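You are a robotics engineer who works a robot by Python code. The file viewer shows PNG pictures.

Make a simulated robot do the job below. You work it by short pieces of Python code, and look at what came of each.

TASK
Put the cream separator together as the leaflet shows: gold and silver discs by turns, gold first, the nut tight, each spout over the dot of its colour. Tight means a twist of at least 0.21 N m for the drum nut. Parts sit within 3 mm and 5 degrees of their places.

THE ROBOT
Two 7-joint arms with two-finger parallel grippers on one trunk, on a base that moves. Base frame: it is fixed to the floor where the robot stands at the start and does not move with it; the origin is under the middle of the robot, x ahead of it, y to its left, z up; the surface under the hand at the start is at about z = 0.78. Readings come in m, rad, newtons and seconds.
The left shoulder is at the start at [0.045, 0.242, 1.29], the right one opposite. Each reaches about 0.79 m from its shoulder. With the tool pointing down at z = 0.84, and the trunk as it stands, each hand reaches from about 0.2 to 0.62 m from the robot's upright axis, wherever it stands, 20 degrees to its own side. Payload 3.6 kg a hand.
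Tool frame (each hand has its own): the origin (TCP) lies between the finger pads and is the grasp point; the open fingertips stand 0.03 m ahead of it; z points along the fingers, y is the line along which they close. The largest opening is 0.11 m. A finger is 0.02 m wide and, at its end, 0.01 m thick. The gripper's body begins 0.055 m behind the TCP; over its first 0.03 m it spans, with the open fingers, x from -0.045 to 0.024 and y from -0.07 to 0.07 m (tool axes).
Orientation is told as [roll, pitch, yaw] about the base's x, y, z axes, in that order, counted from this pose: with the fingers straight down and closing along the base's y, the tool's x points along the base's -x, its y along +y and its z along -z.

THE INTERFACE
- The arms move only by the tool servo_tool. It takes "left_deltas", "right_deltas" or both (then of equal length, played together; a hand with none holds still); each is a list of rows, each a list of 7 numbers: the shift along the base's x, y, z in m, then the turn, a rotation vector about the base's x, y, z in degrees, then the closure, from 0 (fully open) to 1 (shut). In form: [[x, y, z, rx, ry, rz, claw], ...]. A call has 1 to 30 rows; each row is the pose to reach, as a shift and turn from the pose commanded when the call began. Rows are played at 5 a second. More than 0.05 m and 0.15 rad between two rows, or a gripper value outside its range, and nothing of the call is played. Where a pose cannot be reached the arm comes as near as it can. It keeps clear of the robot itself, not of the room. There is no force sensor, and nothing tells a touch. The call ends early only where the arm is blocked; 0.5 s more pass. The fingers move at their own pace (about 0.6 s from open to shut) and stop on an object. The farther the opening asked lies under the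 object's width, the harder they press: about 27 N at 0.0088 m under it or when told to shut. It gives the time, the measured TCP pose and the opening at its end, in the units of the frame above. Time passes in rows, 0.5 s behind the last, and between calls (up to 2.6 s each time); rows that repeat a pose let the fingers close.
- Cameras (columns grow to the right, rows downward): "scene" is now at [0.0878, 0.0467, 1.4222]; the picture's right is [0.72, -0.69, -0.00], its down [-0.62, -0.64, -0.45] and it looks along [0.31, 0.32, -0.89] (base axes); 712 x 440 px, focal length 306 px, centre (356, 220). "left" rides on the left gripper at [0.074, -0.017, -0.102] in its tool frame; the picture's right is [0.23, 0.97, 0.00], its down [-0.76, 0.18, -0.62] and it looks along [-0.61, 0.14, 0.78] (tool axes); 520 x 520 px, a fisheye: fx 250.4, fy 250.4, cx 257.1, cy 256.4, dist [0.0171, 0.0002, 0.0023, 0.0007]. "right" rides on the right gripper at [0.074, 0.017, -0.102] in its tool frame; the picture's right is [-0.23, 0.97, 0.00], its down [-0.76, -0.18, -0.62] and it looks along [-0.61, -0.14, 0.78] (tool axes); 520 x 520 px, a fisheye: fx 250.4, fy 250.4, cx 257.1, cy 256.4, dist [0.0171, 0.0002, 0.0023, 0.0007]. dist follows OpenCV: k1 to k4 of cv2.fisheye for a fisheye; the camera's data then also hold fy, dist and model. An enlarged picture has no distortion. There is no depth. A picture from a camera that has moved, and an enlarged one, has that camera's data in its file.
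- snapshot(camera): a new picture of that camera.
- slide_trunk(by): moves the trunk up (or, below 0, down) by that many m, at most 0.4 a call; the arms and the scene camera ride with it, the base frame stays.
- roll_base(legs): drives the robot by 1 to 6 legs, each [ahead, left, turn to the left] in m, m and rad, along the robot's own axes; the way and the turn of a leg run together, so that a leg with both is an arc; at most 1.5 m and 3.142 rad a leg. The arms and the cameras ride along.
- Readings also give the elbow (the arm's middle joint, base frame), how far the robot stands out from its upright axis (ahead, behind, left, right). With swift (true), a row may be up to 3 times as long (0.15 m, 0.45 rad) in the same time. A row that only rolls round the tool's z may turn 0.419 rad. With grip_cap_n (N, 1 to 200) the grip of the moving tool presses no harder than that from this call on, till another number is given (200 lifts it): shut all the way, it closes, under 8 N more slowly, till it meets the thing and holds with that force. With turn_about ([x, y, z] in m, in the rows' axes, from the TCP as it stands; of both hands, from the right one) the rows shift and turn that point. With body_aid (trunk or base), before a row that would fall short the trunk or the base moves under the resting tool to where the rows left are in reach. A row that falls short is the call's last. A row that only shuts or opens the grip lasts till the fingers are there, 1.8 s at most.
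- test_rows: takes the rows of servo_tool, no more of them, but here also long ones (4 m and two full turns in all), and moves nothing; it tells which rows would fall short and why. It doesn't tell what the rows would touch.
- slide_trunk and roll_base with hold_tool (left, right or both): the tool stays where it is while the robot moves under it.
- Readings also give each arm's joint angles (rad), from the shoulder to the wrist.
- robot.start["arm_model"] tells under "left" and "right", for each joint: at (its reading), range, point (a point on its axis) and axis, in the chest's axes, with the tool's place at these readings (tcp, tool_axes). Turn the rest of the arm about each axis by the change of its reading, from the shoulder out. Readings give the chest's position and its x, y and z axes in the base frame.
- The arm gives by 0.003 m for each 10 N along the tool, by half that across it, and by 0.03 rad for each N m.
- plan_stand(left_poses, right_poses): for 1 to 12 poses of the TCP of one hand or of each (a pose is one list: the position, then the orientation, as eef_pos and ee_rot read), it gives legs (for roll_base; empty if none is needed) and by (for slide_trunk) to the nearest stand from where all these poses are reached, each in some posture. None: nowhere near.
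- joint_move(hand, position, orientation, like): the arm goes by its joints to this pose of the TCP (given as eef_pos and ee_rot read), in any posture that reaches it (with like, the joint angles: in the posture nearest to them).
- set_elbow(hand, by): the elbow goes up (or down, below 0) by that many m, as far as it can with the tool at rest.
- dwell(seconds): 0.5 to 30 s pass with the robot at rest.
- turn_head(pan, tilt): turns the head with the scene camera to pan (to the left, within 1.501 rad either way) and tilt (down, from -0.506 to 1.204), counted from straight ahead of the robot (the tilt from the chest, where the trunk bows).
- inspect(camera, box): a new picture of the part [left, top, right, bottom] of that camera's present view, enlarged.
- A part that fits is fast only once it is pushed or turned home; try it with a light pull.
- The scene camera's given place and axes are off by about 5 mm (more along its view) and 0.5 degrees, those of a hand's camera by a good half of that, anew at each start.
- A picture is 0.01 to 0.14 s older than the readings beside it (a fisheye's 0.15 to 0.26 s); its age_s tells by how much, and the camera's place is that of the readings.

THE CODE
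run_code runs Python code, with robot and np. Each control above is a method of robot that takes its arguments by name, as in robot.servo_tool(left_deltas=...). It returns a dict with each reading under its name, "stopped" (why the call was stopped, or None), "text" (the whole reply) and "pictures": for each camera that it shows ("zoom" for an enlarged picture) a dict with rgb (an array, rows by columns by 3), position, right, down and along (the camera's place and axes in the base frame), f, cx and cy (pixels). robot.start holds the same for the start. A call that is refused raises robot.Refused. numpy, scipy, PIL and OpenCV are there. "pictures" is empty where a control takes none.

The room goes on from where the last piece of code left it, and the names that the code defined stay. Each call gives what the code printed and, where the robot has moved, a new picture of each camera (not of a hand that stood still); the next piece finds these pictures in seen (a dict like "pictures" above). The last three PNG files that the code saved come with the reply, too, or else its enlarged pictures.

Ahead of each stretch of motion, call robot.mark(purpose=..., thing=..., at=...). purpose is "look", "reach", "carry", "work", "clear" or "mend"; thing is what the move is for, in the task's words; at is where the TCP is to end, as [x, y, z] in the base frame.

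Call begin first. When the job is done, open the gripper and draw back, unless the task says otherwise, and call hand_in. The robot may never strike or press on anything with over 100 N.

Request:
begin()

```text
The code runs in /workdir/runs/start0.
time_s: 0.0
left_eef_pos: [0.3601, 0.3895, 1.2388]
left_ee_rot: [0.0, -0.001, 0.001]
left_width: 0.1102
left_joint angles: [1.765, 1.339, -1.234, 1.997, 2.857, -2.594, 1.768]
left_elbow: [0.1433, 0.5402, 1.3103]
right_eef_pos: [0.3465, 0.0475, 1.1935]
right_ee_rot: [0.0, -0.001, 0.0]
right_width: 0.1101
right_joint angles: [2.08, 0.089, -1.702, 1.766, 2.499, -1.688, 2.126]
right_elbow: [0.3316, -0.2394, 1.417]
trunk travel left (down, up): [-0.404, 0.359]
robot x, y, heading: [-0.002, -0.0032, 0.001]
stands out: [0.413, 0.284, 0.608, 0.306]
chest position: [0.026, -0.0002, 1.2906]
chest axes: [[0.9975, 0.0, -0.0708], [0.0, 1.0, -0.0002], [0.0708, 0.0002, 0.9975]]
head pan, tilt: [0.806, 1.107]
at 0 s; pictures: scene, right, left
```

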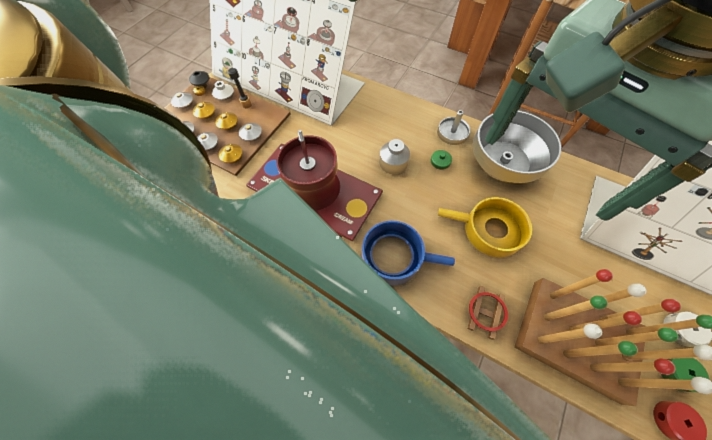

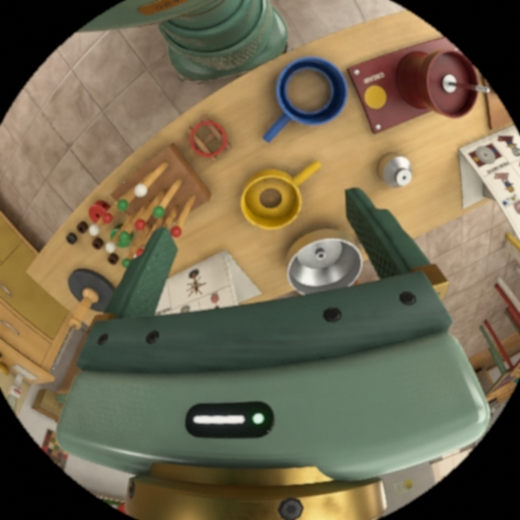

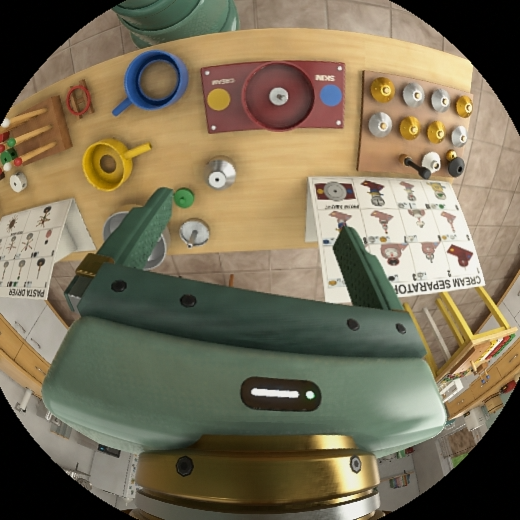

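```python
from PIL import Image
import pprint
s=robot.start
for k,v in s.items():
    if k not in ('pictures','text'): print(k, v)
for k,v in s['pictures'].items():
    print(k, {a:(b if a!='rgb' else b.shape) for a,b in v.items()})
r=robot.inspect(camera='left', box=[300,165,490,310])
z=r['pictures']['zoom']
print({a:(b if a!='rgb' else b.shape) for a,b in z.items()})
Image.fromarray(z['rgb']).rotate(180).save('a.png')
r=robot.inspect(camera='scene', box=[200,0,370,130])
Image.fromarray(r['pictures']['zoom']['rgb']).save('b.png')
```

```text
stopped None
time_s 0.0
left_eef_pos [0.3601, 0.3895, 1.2388]
left_ee_rot [0.0, -0.001, 0.001]
left_width 0.1102
left_joint angles [1.765, 1.339, -1.234, 1.997, 2.857, -2.594, 1.768]
left_elbow [0.1433, 0.5402, 1.3103]
right_eef_pos [0.3465, 0.0475, 1.1935]
right_ee_rot [0.0, -0.001, 0.0]
right_width 0.1101
right_joint angles [2.08, 0.089, -1.702, 1.766, 2.499, -1.688, 2.126]
right_elbow [0.3316, -0.2394, 1.417]
trunk travel left (down, up) [-0.404, 0.359]
robot x, y, heading [-0.002, -0.0032, 0.001]
stands out [0.413, 0.284, 0.608, 0.306]
chest position [0.026, -0.0002, 1.2906]
chest axes [[0.9975, 0.0, -0.0708], [0.0, 1.0, -0.0002], [0.0708, 0.0002, 0.9975]]
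head pan, tilt [0.806, 1.107]
arm_model {'left': {'at': [1.76523, 1.33954, -1.23482, 1.99648, 2.85728, -2.59356, 1.76802], 'range': [[-1.15192, 2.96706], [-0.40143, 2.56563], [-2.56563, 2.56563], [0.03491, 2.51327], [-2.86234, 2.86234], [-2.86234, 2.86234], [-3.00197, 3.00197]], 'point': [[0.0195, 0.1734, 0.0003], [0.0195, 0.2414, 0.0003], [0.0405, 0.3325, 0.0045], [0.1141, 0.5388, 0.0288], [0.1919, 0.5068, 0.0764], [0.3231, 0.3895, 0.1622], [0.327, 0.3895, 0.1074]], 'axis': [[0.0, -1.0, -0.0002], [-0.1936, -0.0002, 0.9811], [-0.2249, -0.9734, -0.0446], [0.4976, -0.0754, -0.8641], [-0.6701, 0.5992, -0.4382], [-0.8825, 0.1688, 0.4389], [-0.0707, -0.0003, 0.9975]], 'slides': [False, False, False, False, False, False, False], 'tcp': [0.3365, 0.3895, -0.0273], 'tool_axes': [[-0.9975, -0.0009, -0.0707], [-0.001, 1.0, 0.0002], [0.0707, 0.0003, -0.9975]]}, 'right': {'at': [2.08061, 0.08849, -1.70222, 1.76558, 2.49949, -1.68843, 2.12599], 'range': [[-1.15192, 2.96706], [-0.40143, 2.56563], [-2.56563, 2.56563], [0.03491, 2.51327], [-2.86234, 2.86234], [-2.86234, 2.86234], [-3.00197, 3.00197]], 'point': [[0.0195, -0.174, 0.0002], [0.0195, -0.242, 0.0002], [0.1008, -0.2503, 0.0457], [0.2948, -0.2408, 0.1499], [0.3176, -0.1469, 0.1483], [0.3117, 0.0462, 0.1161], [0.3156, 0.0462, 0.0612]], 'axis': [[0.0, -1.0, -0.0002], [0.4884, 0.0002, -0.8726], [0.8692, -0.0884, 0.4865], [-0.4741, 0.1304, 0.8708], [-0.0304, 0.986, -0.1642], [0.7699, 0.4568, -0.4457], [0.0719, 0.0006, -0.9974]], 'slides': [False, False, False, False, False, False, False], 'tcp': [0.3253, 0.0463, -0.0734], 'tool_axes': [[-0.9974, -0.0001, -0.0719], [-0.0001, 1.0, 0.0006], [0.0719, 0.0006, -0.9974]]}}
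scene {'position': array([0.0878, 0.0467, 1.4222]), 'right': array([ 7.212e-01, -6.928e-01, -1.000e-04]), 'down': array([-0.6194, -0.6447, -0.4479]), 'along': array([ 0.3102,  0.3231, -0.8941]), 'f': 305.6, 'cx': 356.0, 'cy': 220.0, 'age_s': 0.024, 'rgb': (440, 712, 3)}
right {'position': array([0.2733, 0.0642, 1.2958]), 'right': array([ 2.264e-01,  9.741e-01, -6.000e-04]), 'down': array([ 0.7614, -0.1766,  0.6238]), 'along': array([ 0.6076, -0.1416, -0.7816]), 'f': 250.4, 'cx': 257.1, 'cy': 256.4, 'fy': 250.4, 'dist': array([0.0171, 0.0002, 0.0023, 0.0007]), 'model': 'fisheye', 'age_s': 0.182, 'rgb': (520, 520, 3)}
left {'position': array([0.2867, 0.3719, 1.3426]), 'right': array([-2.268e-01,  9.739e-01,  9.000e-04]), 'down': array([0.761 , 0.1767, 0.6243]), 'along': array([ 0.6079,  0.1422, -0.7812]), 'f': 250.4, 'cx': 257.1, 'cy': 256.4, 'fy': 250.4, 'dist': array([0.0171, 0.0002, 0.0023, 0.0007]), 'model': 'fisheye', 'age_s': 0.21, 'rgb': (520, 520, 3)}
{'position': array([0.2867, 0.3719, 1.3426]), 'right': array([-2.268e-01,  9.739e-01,  9.000e-04]), 'down': array([0.761 , 0.1767, 0.6243]), 'along': array([ 0.6079,  0.1422, -0.7812]), 'f': 427.9, 'cx': -74.2, 'cy': 310.9, 'age_s': 0.21, 'rgb': (520, 520, 3)}
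at 0 s; pictures: a.png, b.png
```

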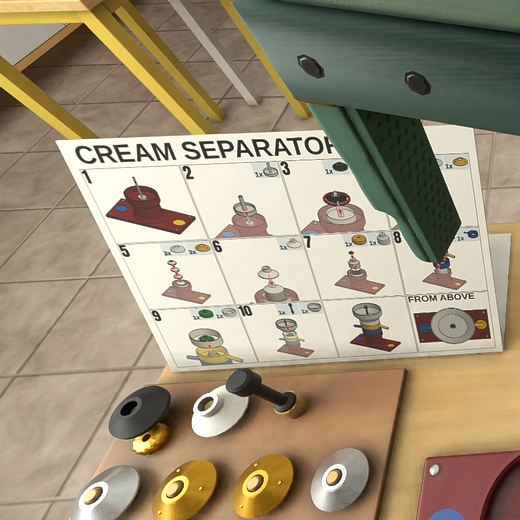

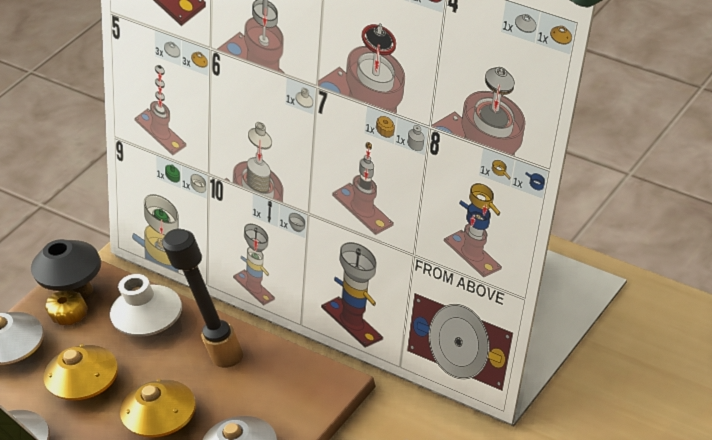

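```python
def zoom(cam, box, name=None, rot=0, up=1):
    r=robot.inspect(camera=cam, box=[int(b) for b in box])
    z=r['pictures']['zoom']
    if name:
        im=Image.fromarray(z['rgb'])
        if rot: im=im.rotate(rot)
        if up!=1: im=im.resize((int(im.width*up),int(im.height*up)),Image.LANCZOS)
        im.save(name)
    return z
zoom('scene',[205,0,285,50],'a.png',up=1.5)
zoom('scene',[270,0,360,55],'b.png',up=1.5)
zoom('scene',[205,35,285,95],'c.png',up=1.5)
```

```text
at 0 s; pictures: a.png, b.png, c.png
```

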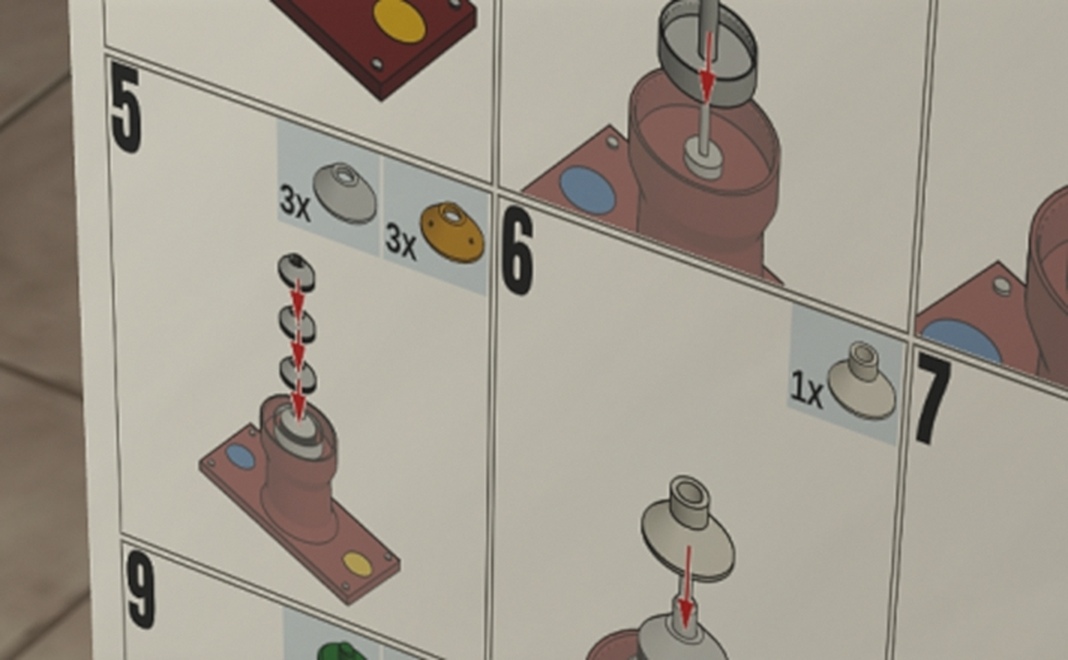

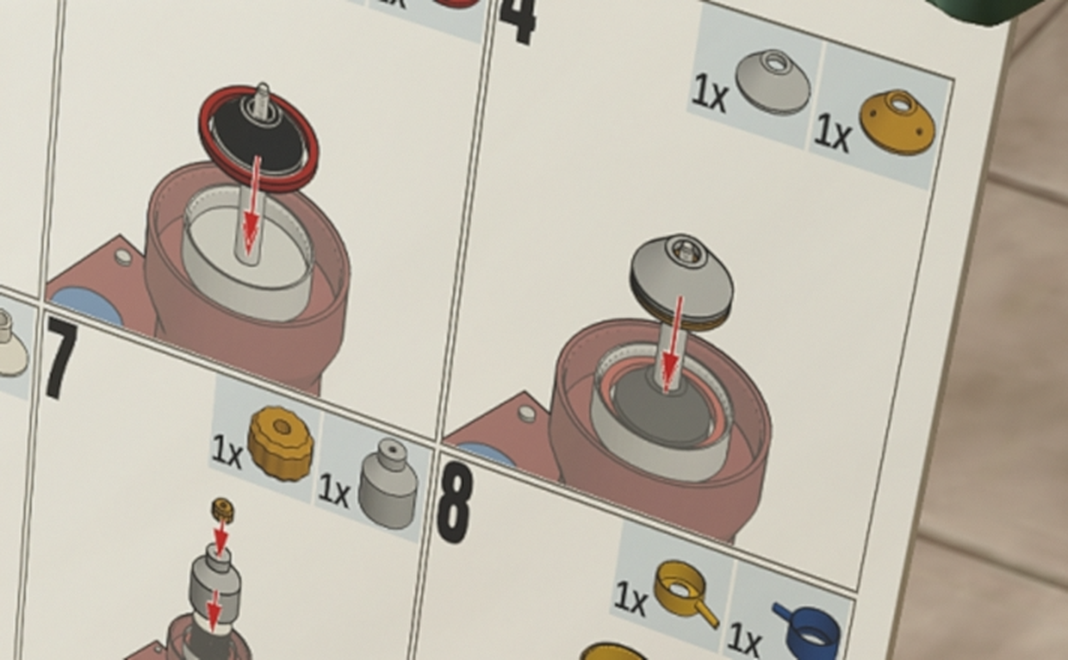

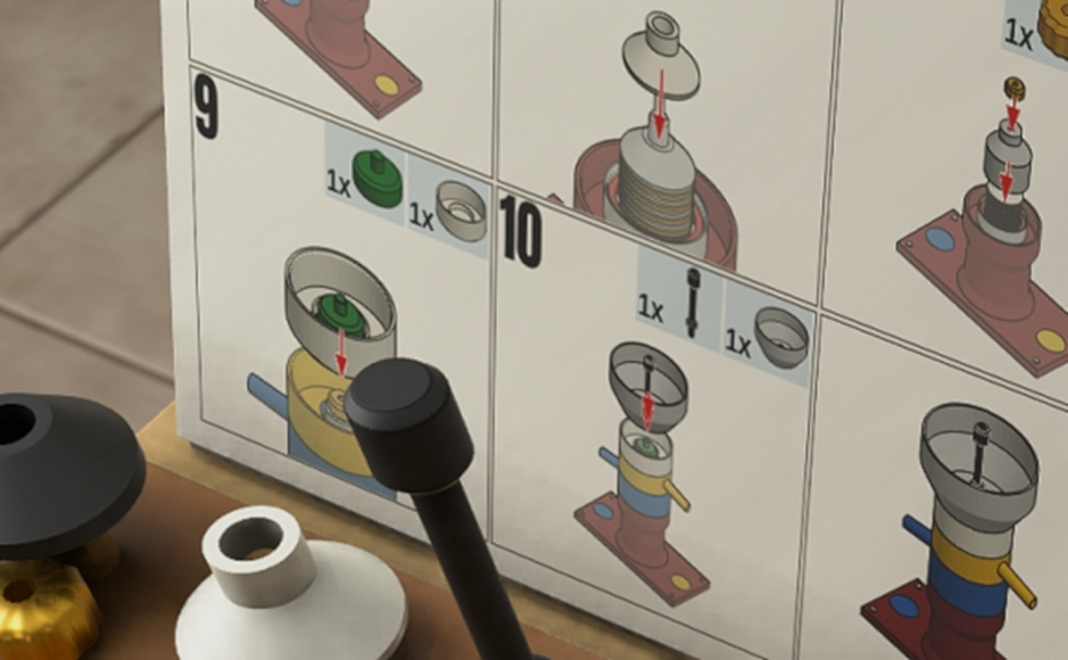

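```python
zoom('left',[410,225,480,295],'a.png',rot=180,up=1.8)
zoom('left',[355,225,425,295],'b.png',rot=180,up=1.8)
zoom('scene',[270,45,350,115],'c.png',up=1.5)
```

```text
at 0 s; pictures: a.png, b.png, c.png
```

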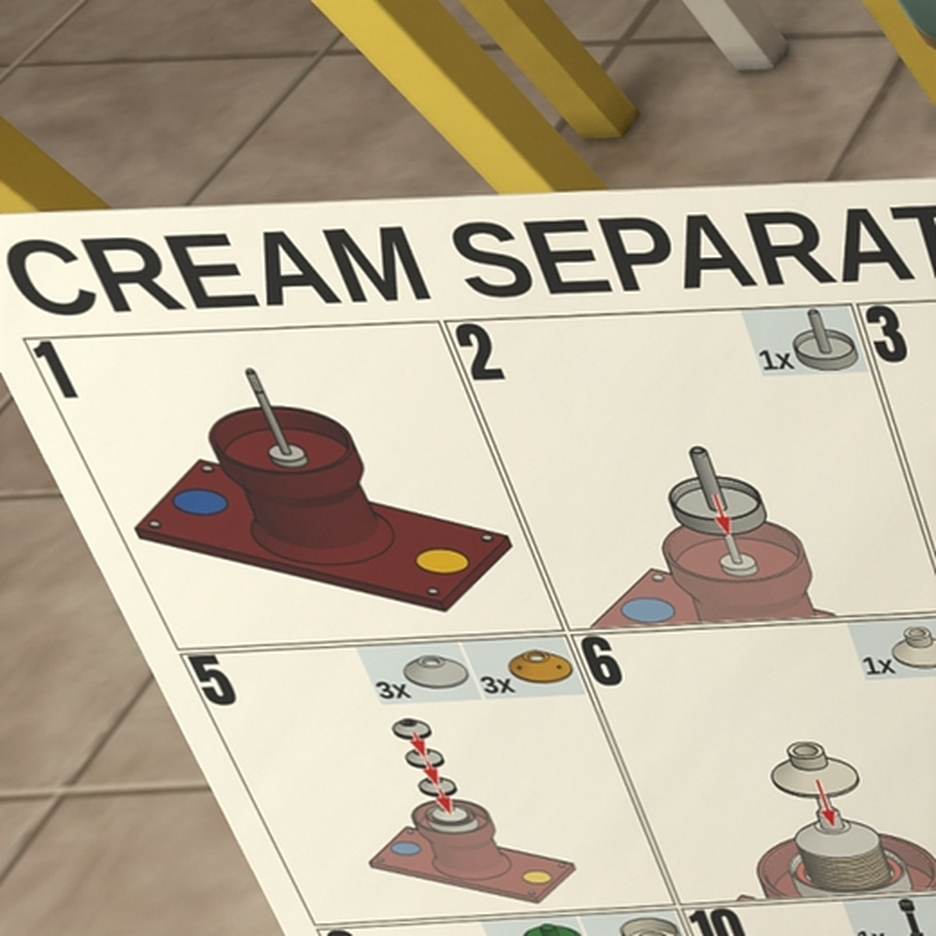

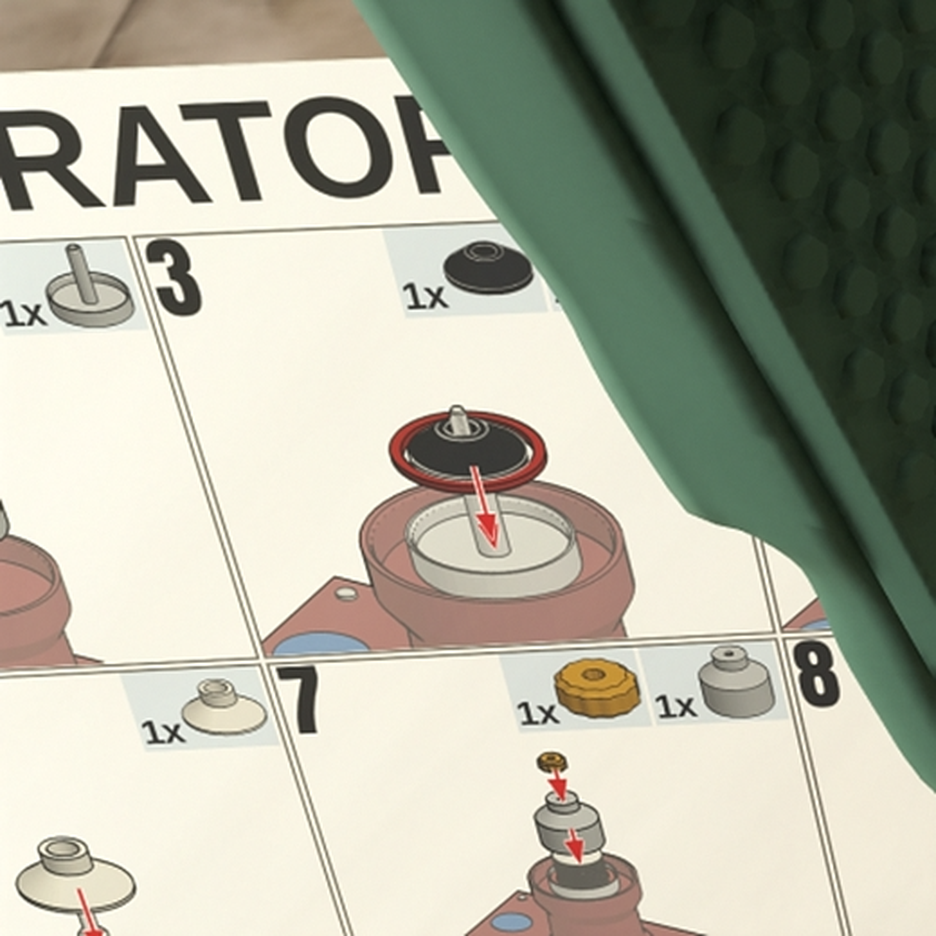

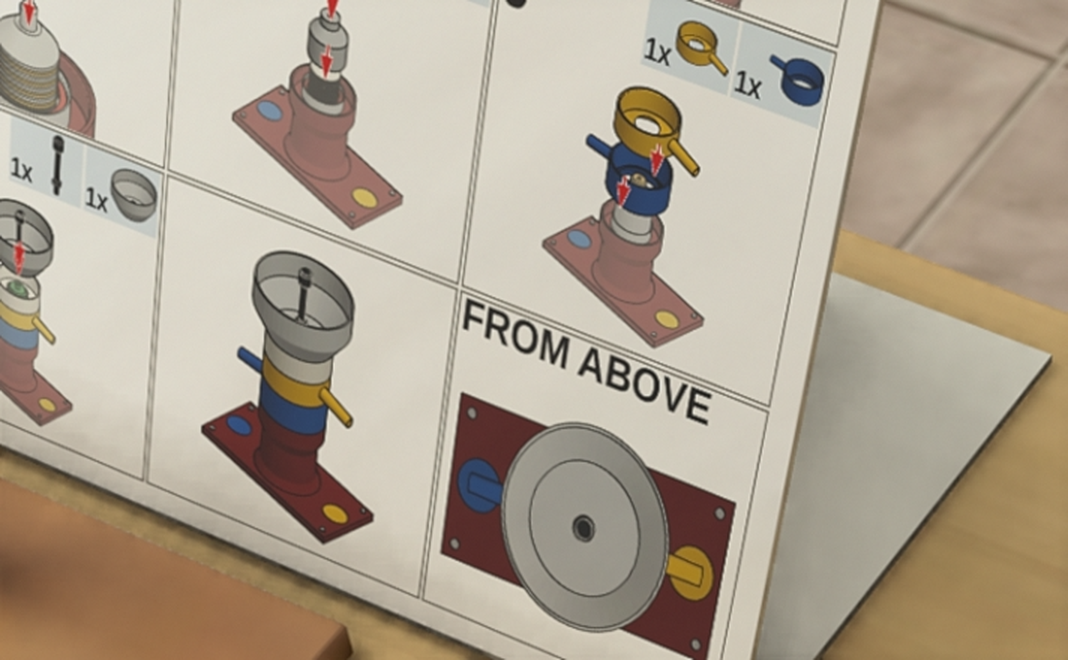

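```python
zoom('scene',[420,90,580,200],'a.png',up=1.5)
zoom('right',[270,200,380,310],'b.png',rot=180,up=1.8)
zoom('left',[90,150,250,290],'c.png',rot=180,up=1.8)
```

```text
at 0 s; pictures: a.png, b.png, c.png
```

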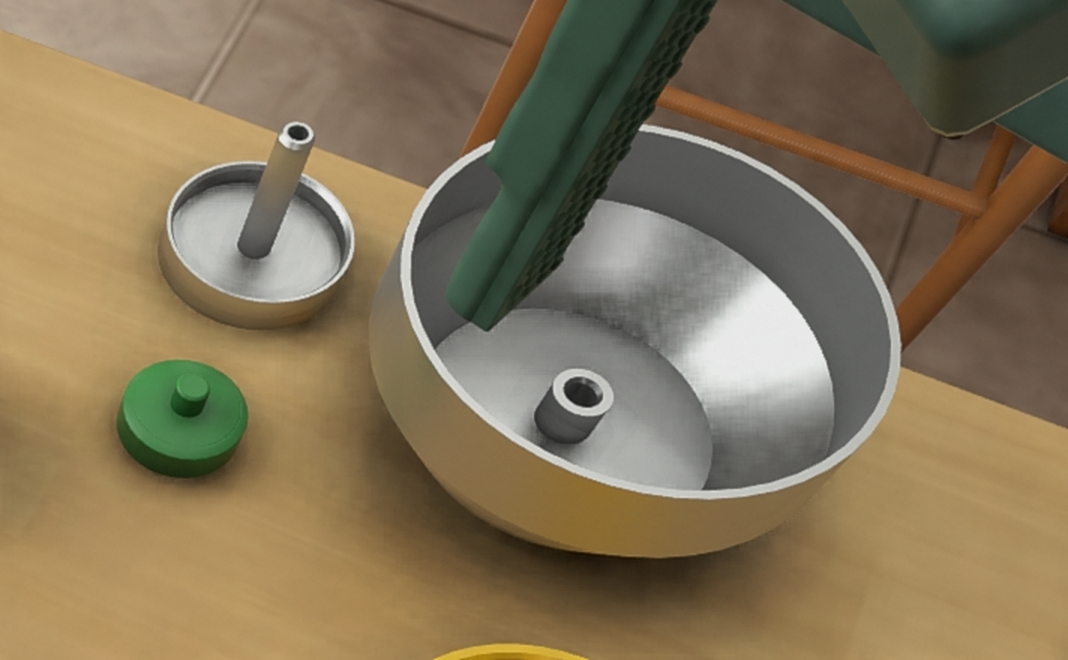

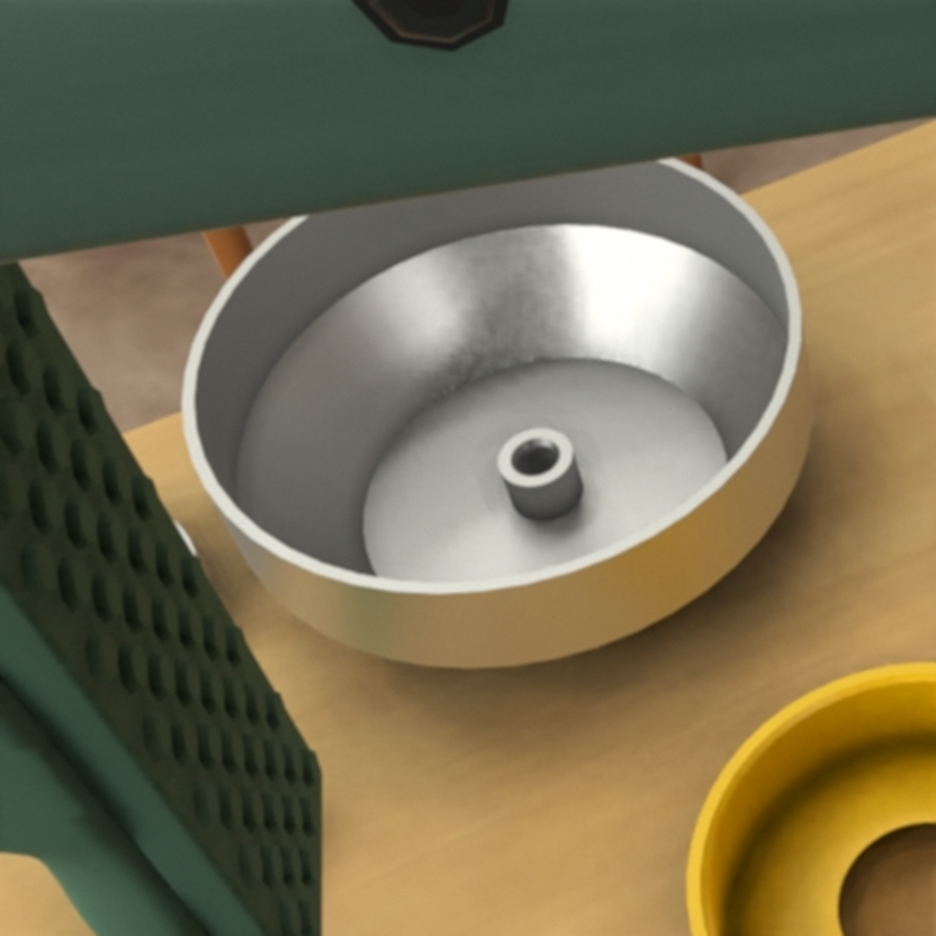

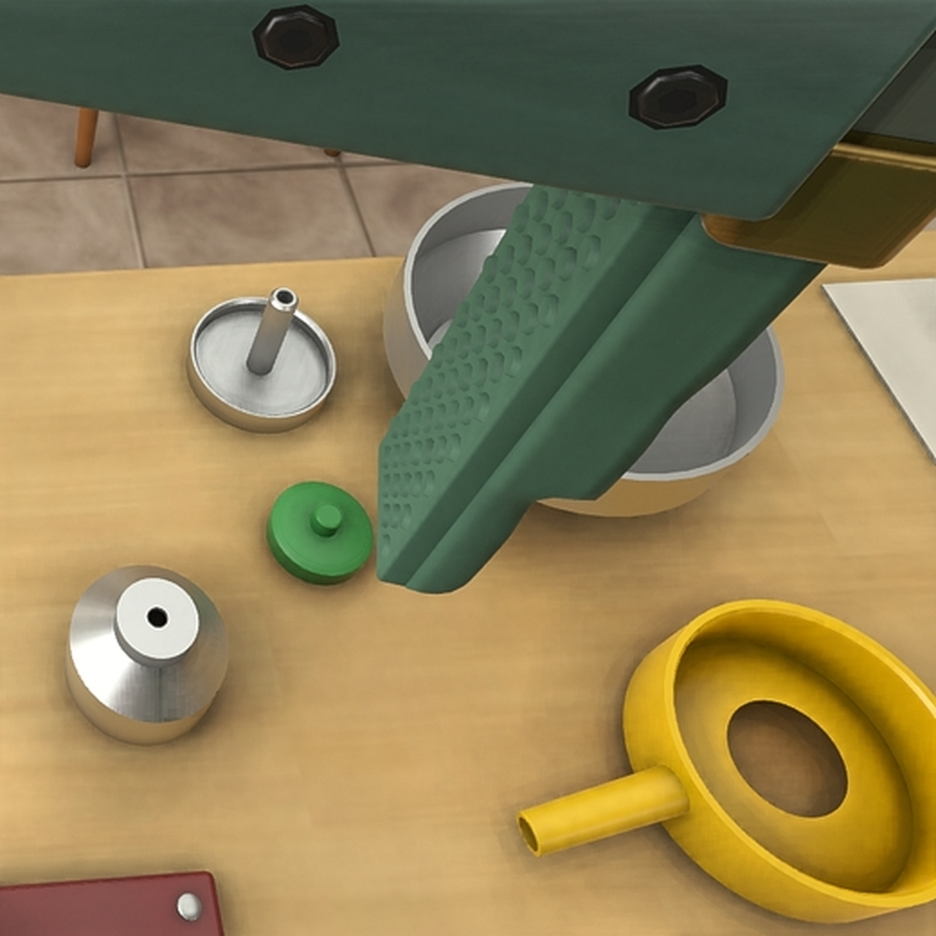

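```python
zoom('scene',[160,55,290,180],'a.png',up=1.5)
zoom('left',[355,60,480,185],'b.png',rot=180,up=1.8)
zoom('scene',[350,190,550,350],'c.png',up=1.5)
```

```text
at 0 s; pictures: a.png, b.png, c.png
```

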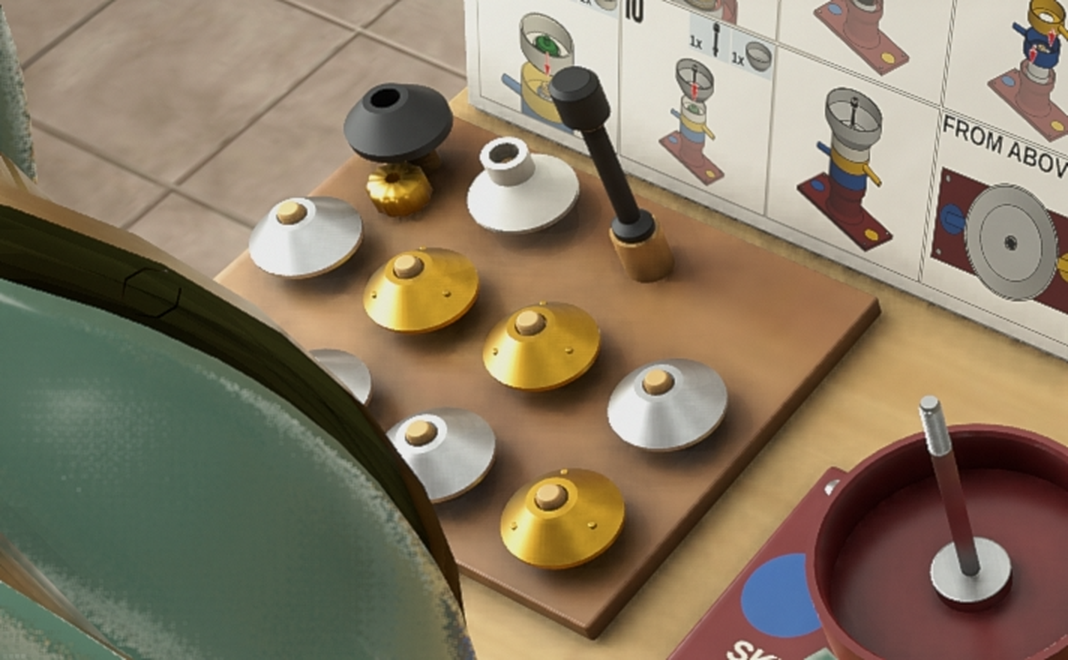

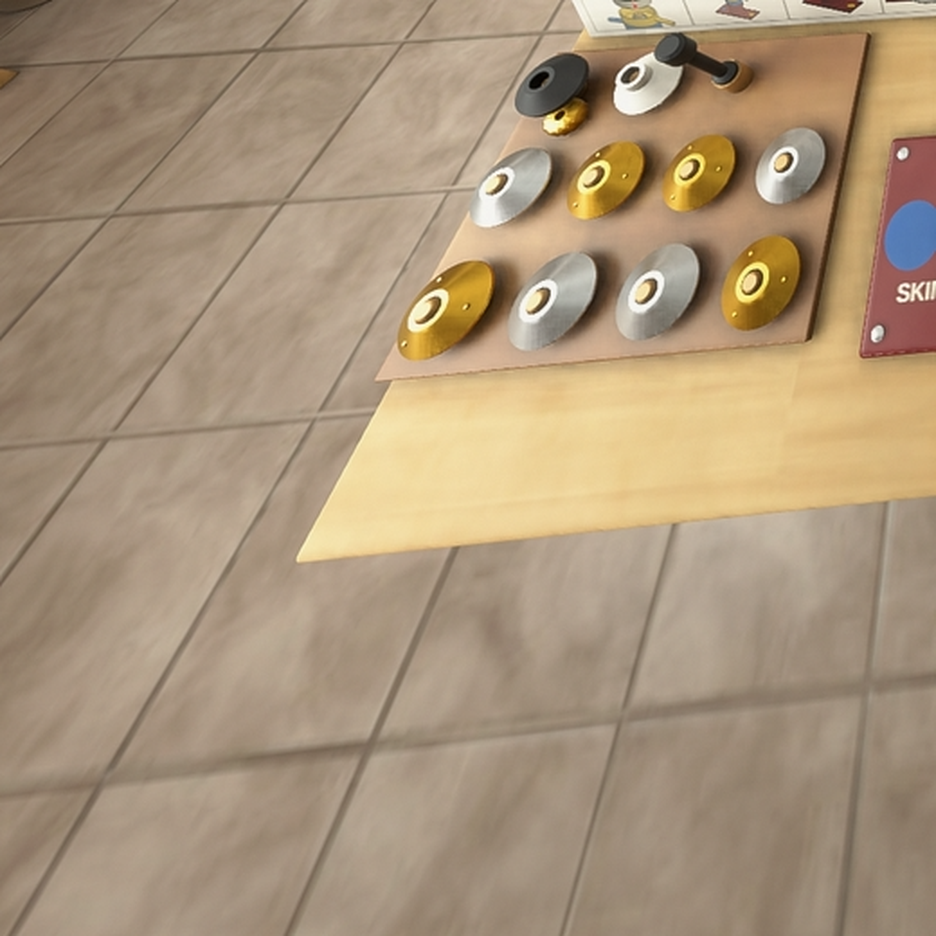

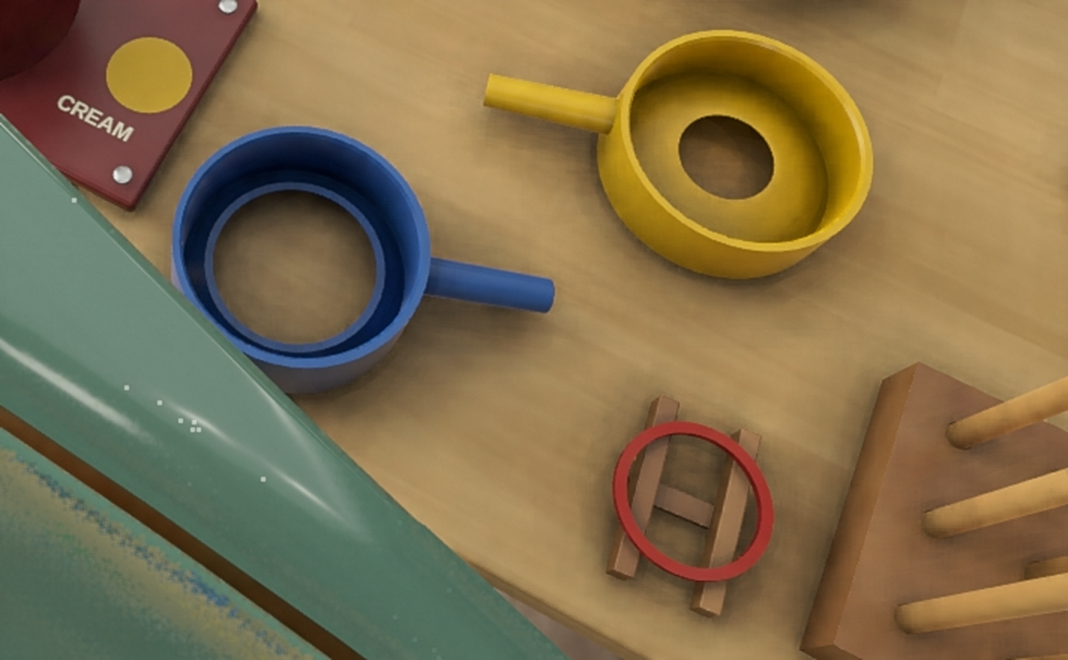

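```python
import cv2
def proj(c,P):
    P=np.asarray(P,float); d=P-c['position']
    x=d@c['right']; y=d@c['down']; z=d@c['along']
    if c.get('model')=='fisheye':
        r=np.hypot(x,y); th=np.arctan2(r,z); k=c['dist']
        td=th*(1+k[0]*th**2+k[1]*th**4+k[2]*th**6+k[3]*th**8)
        s=td/np.maximum(r,1e-9)
        return np.stack([c['cx']+c['f']*x*s, c['cy']+c.get('fy',c['f'])*y*s],-1)
    z=np.where(z>1e-6,z,1e-6)
    return np.stack([c['cx']+c['f']*x/z, c['cy']+c['f']*y/z],-1)
def ray(c,u,v):
    x=(u-c['cx'])/c['f']; y=(v-c['cy'])/c.get('fy',c['f'])
    if c.get('model')=='fisheye':
        td=np.hypot(x,y); th=td; k=c['dist']
        for i in range(20):
            th=td/(1+k[0]*th**2+k[1]*th**4+k[2]*th**6+k[3]*th**8)
        s=np.sin(th)/max(td,1e-9); d=c['right']*x*s+c['down']*y*s+c['along']*np.cos(th)
    else:
        d=c['right']*x+c['down']*y+c['along']
    return d/np.linalg.norm(d)
def onz(c,u,v,z):
    d=ray(c,u,v); t=(z-c['position'][2])/d[2]; return c['position']+t*d
def tri(obs):
    A=np.zeros((3,3)); b=np.zeros(3)
    for c,u,v in obs:
        d=ray(c,u,v); M=np.eye(3)-np.outer(d,d); A+=M; b+=M@c['position']
    p=np.linalg.solve(A,b)
    return p,[float(np.linalg.norm(np.cross(p-c['position'],ray(c,u,v)))) for c,u,v in obs]
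def ortho(c,x0,x1,y0,y1,z,res=0.001,grid=0.05):
    xs=np.arange(x1,x0,-res); ys=np.arange(y1,y0,-res)
    X,Y=np.meshgrid(xs,ys,indexing='ij')
    uv=proj(c,np.stack([X,Y,np.full_like(X,z)],-1)).astype(np.float32)
    im=cv2.remap(c['rgb'],uv[...,0],uv[...,1],cv2.INTER_CUBIC)
    if grid:
        for x in np.arange(np.ceil(x0/grid)*grid,x1,grid):
            r=int(round((x1-x)/res)); cv2.line(im,(0,r),(8,r),(0,255,255),1); cv2.putText(im,'%.3g'%round(x,4),(10,r+4),0,0.4,(0,255,255),1)
            for y in np.arange(np.ceil(y0/grid)*grid,y1,grid):
                cv2.circle(im,(int(round((y1-y)/res)),r),1,(0,255,255),-1)
        for y in np.arange(np.ceil(y0/grid)*grid,y1,grid):
            q=int(round((y1-y)/res)); cv2.line(im,(q,0),(q,8),(0,255,255),1); cv2.putText(im,'%.3g'%round(y,4),(q-12,20),0,0.35,(0,255,255),1)
    return im
S0=robot.start['pictures']
for k,n in zip(['scene','left','right'],'abc'):
    Image.fromarray(ortho(S0[k],0.1,0.85,-0.65,0.95,0.78,0.00125,0.1)).save(n+'.png')
```

```text
at 0 s; pictures: a.png, b.png, c.png
```

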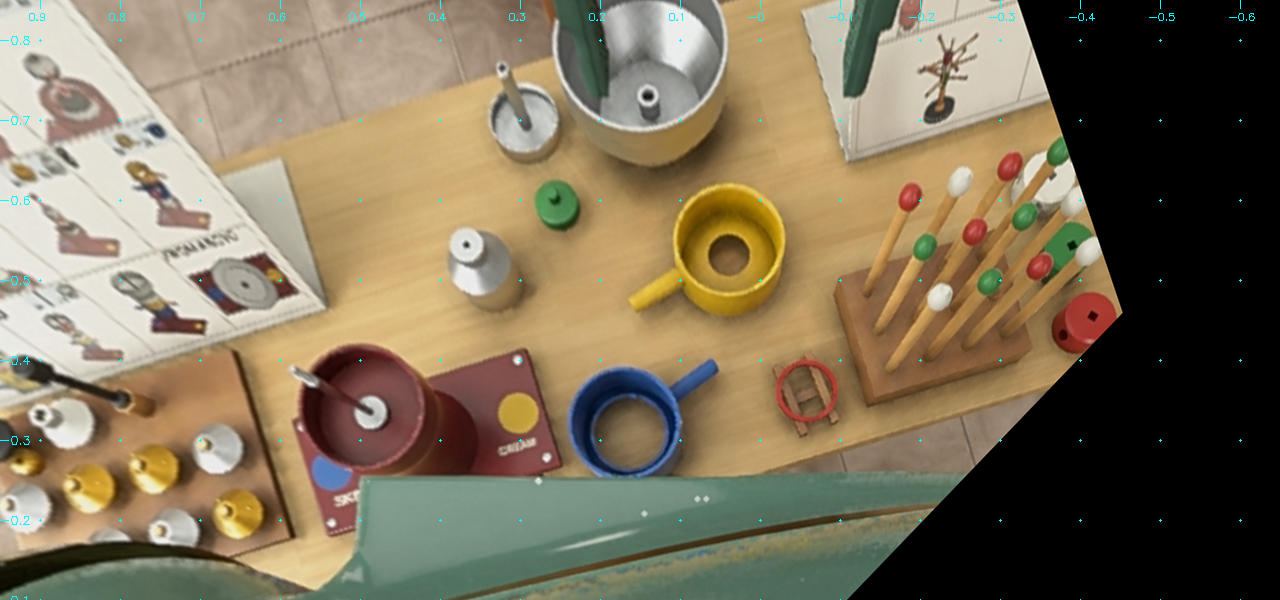

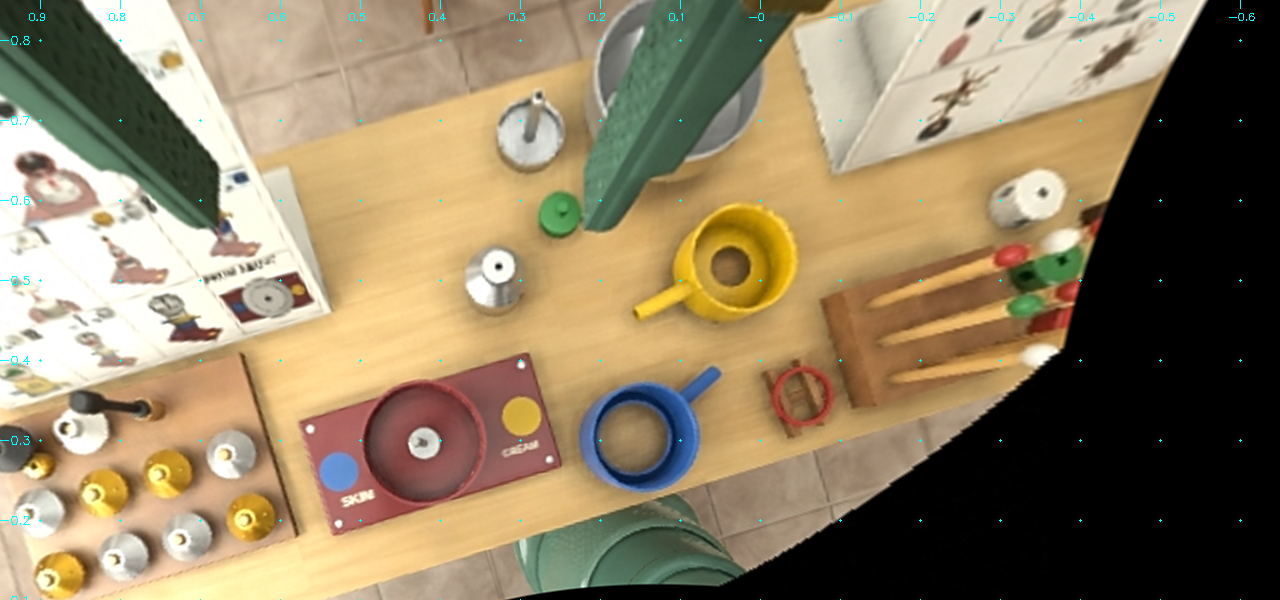

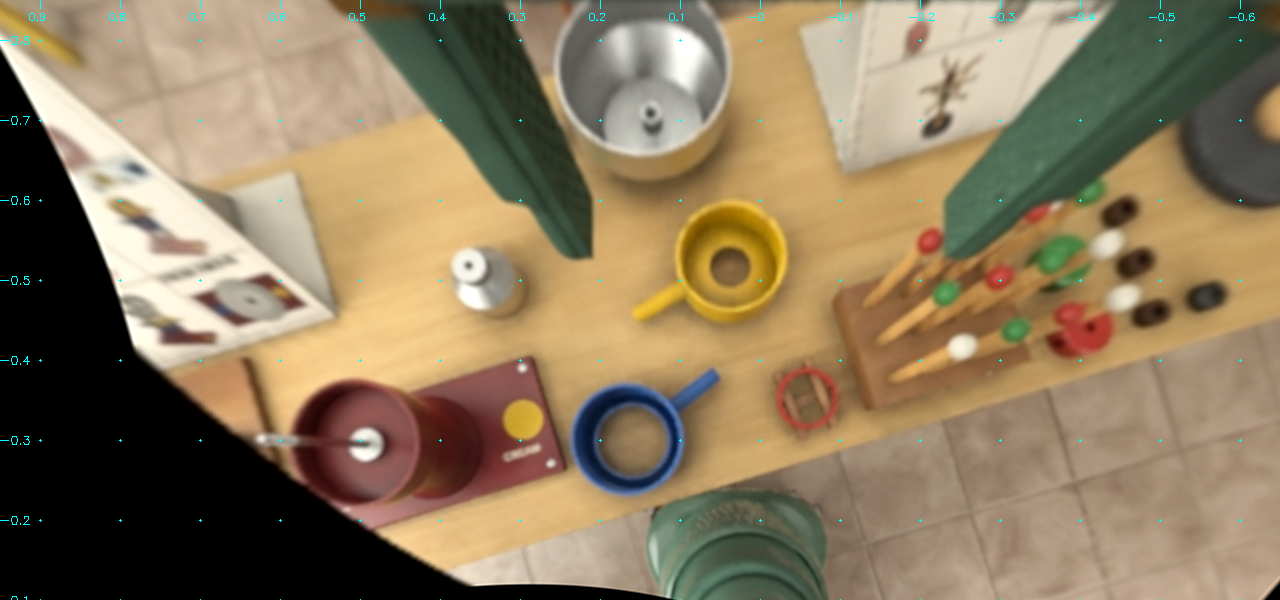

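```python
Z={}
Z['s_tank']=zoom('scene',[465,100,575,200],'a.png',up=1.5)
Z['r_tank']=zoom('right',[275,215,375,315],'b.png',up=1.8)
Z['l_tank']=zoom('left',[95,195,185,285],'c.png',up=1.8)
print(tri([(S0['scene'],507,156),(S0['right'],321,255)]))
for k in Z: print(k,Z[k]['f'],Z[k]['cx'],Z[k]['cy'],Z[k]['rgb'].shape)
```

```text
(array([0.60632942, 0.12162573, 0.90094793]), [0.0004852281859511736, 0.0004852281859512305])
s_tank 1344.6 -365.6 528.0 (440, 712, 3)
r_tank 1167.9 -83.7 214.8 (520, 520, 3)
l_tank 1107.0 847.7 346.8 (520, 520, 3)
at 0 s; pictures: a.png, b.png, c.png
```

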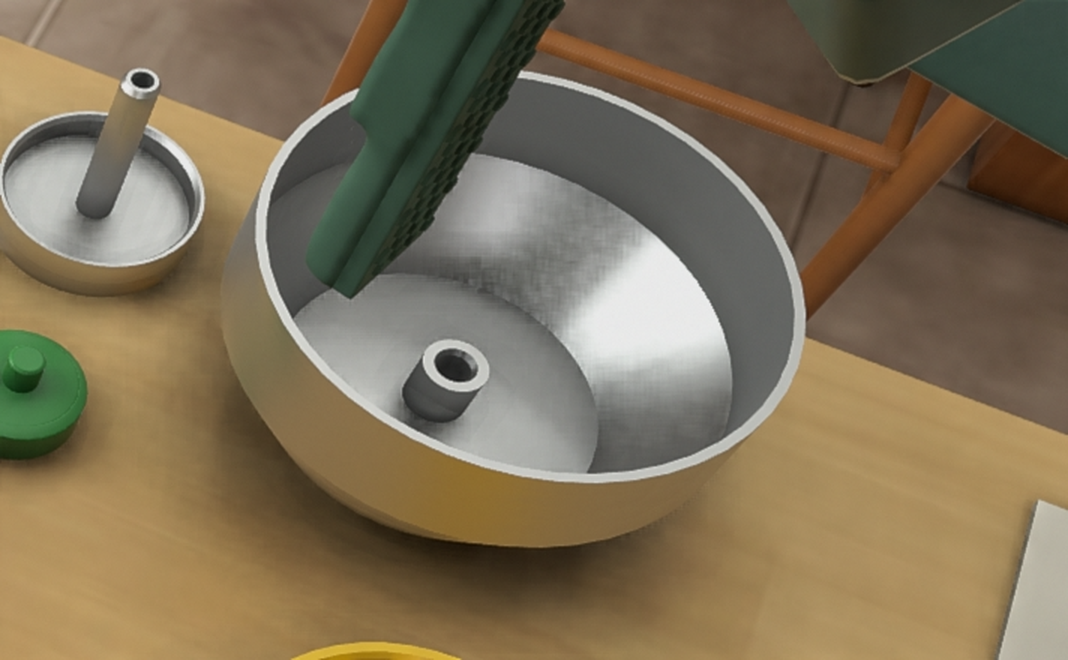

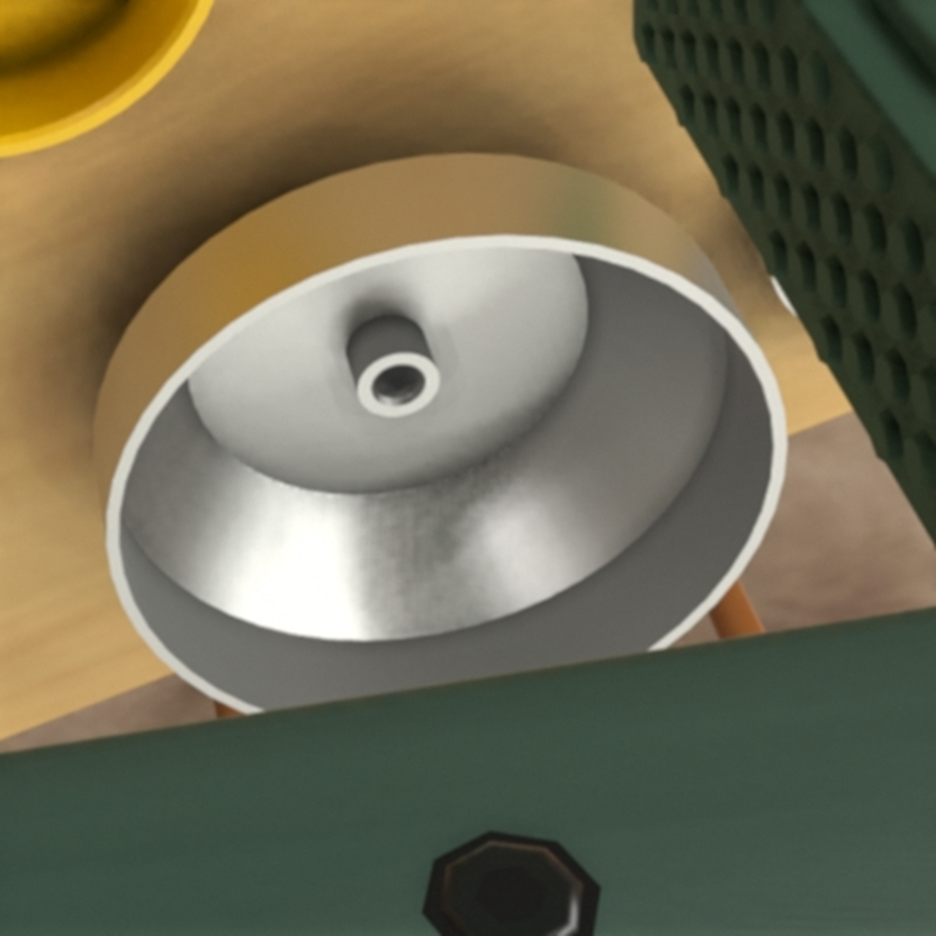

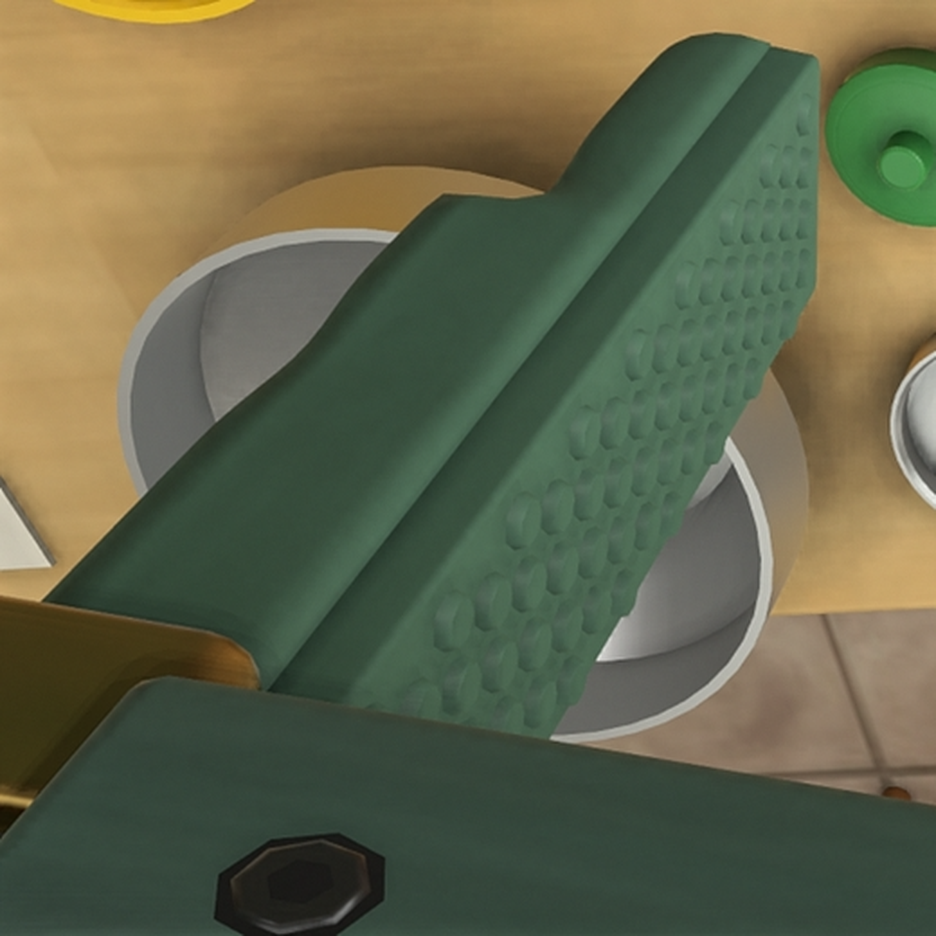

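```python
def zoom_at(cam, c, P, size):
    """enlarged picture centred on world point P; size = width of the view in m at P"""
    P=np.asarray(P,float); d=np.linalg.norm(P-c['position'])
    uv=proj(c,P); h=size/2/d*c['f']
    if cam=='scene':
        zc=(P-c['position'])@c['along']; h=size/2/zc*c['f']
        box=[uv[0]-h*712/440,uv[1]-h,uv[0]+h*712/440,uv[1]+h]
    else: box=[uv[0]-h,uv[1]-h,uv[0]+h,uv[1]+h]
    return robot.inspect(camera=cam,box=[float(b) for b in box])['pictures']['zoom']
def save(z,name,up=1.0,rot=False):
    im=Image.fromarray(z['rgb'] if isinstance(z,dict) else z)
    if rot: im=im.rotate(180)
    if up!=1: im=im.resize((int(im.width*up),int(im.height*up)),Image.LANCZOS)
    im.save(name)
for k,n in zip(['scene','left','right'],'abc'):
    z=zoom_at(k,S0[k],[0.31,0.38,0.83],0.26); Z[k+'_sep']=z
    print(k,z['f'],z['cx'],z['cy'],proj(z,[0.31,0.38,0.83]))
    save(z,n+'.png',2)
```

```text
scene 1194.9 475.4 367.6 [355.92656543 219.92958206]
left 625.5 255.5 767.1 [258.72380904 314.47256793]
right 313.7 -152.8 672.4 [137.53964615 380.05521346]
at 0 s; pictures: a.png, b.png, c.png
```

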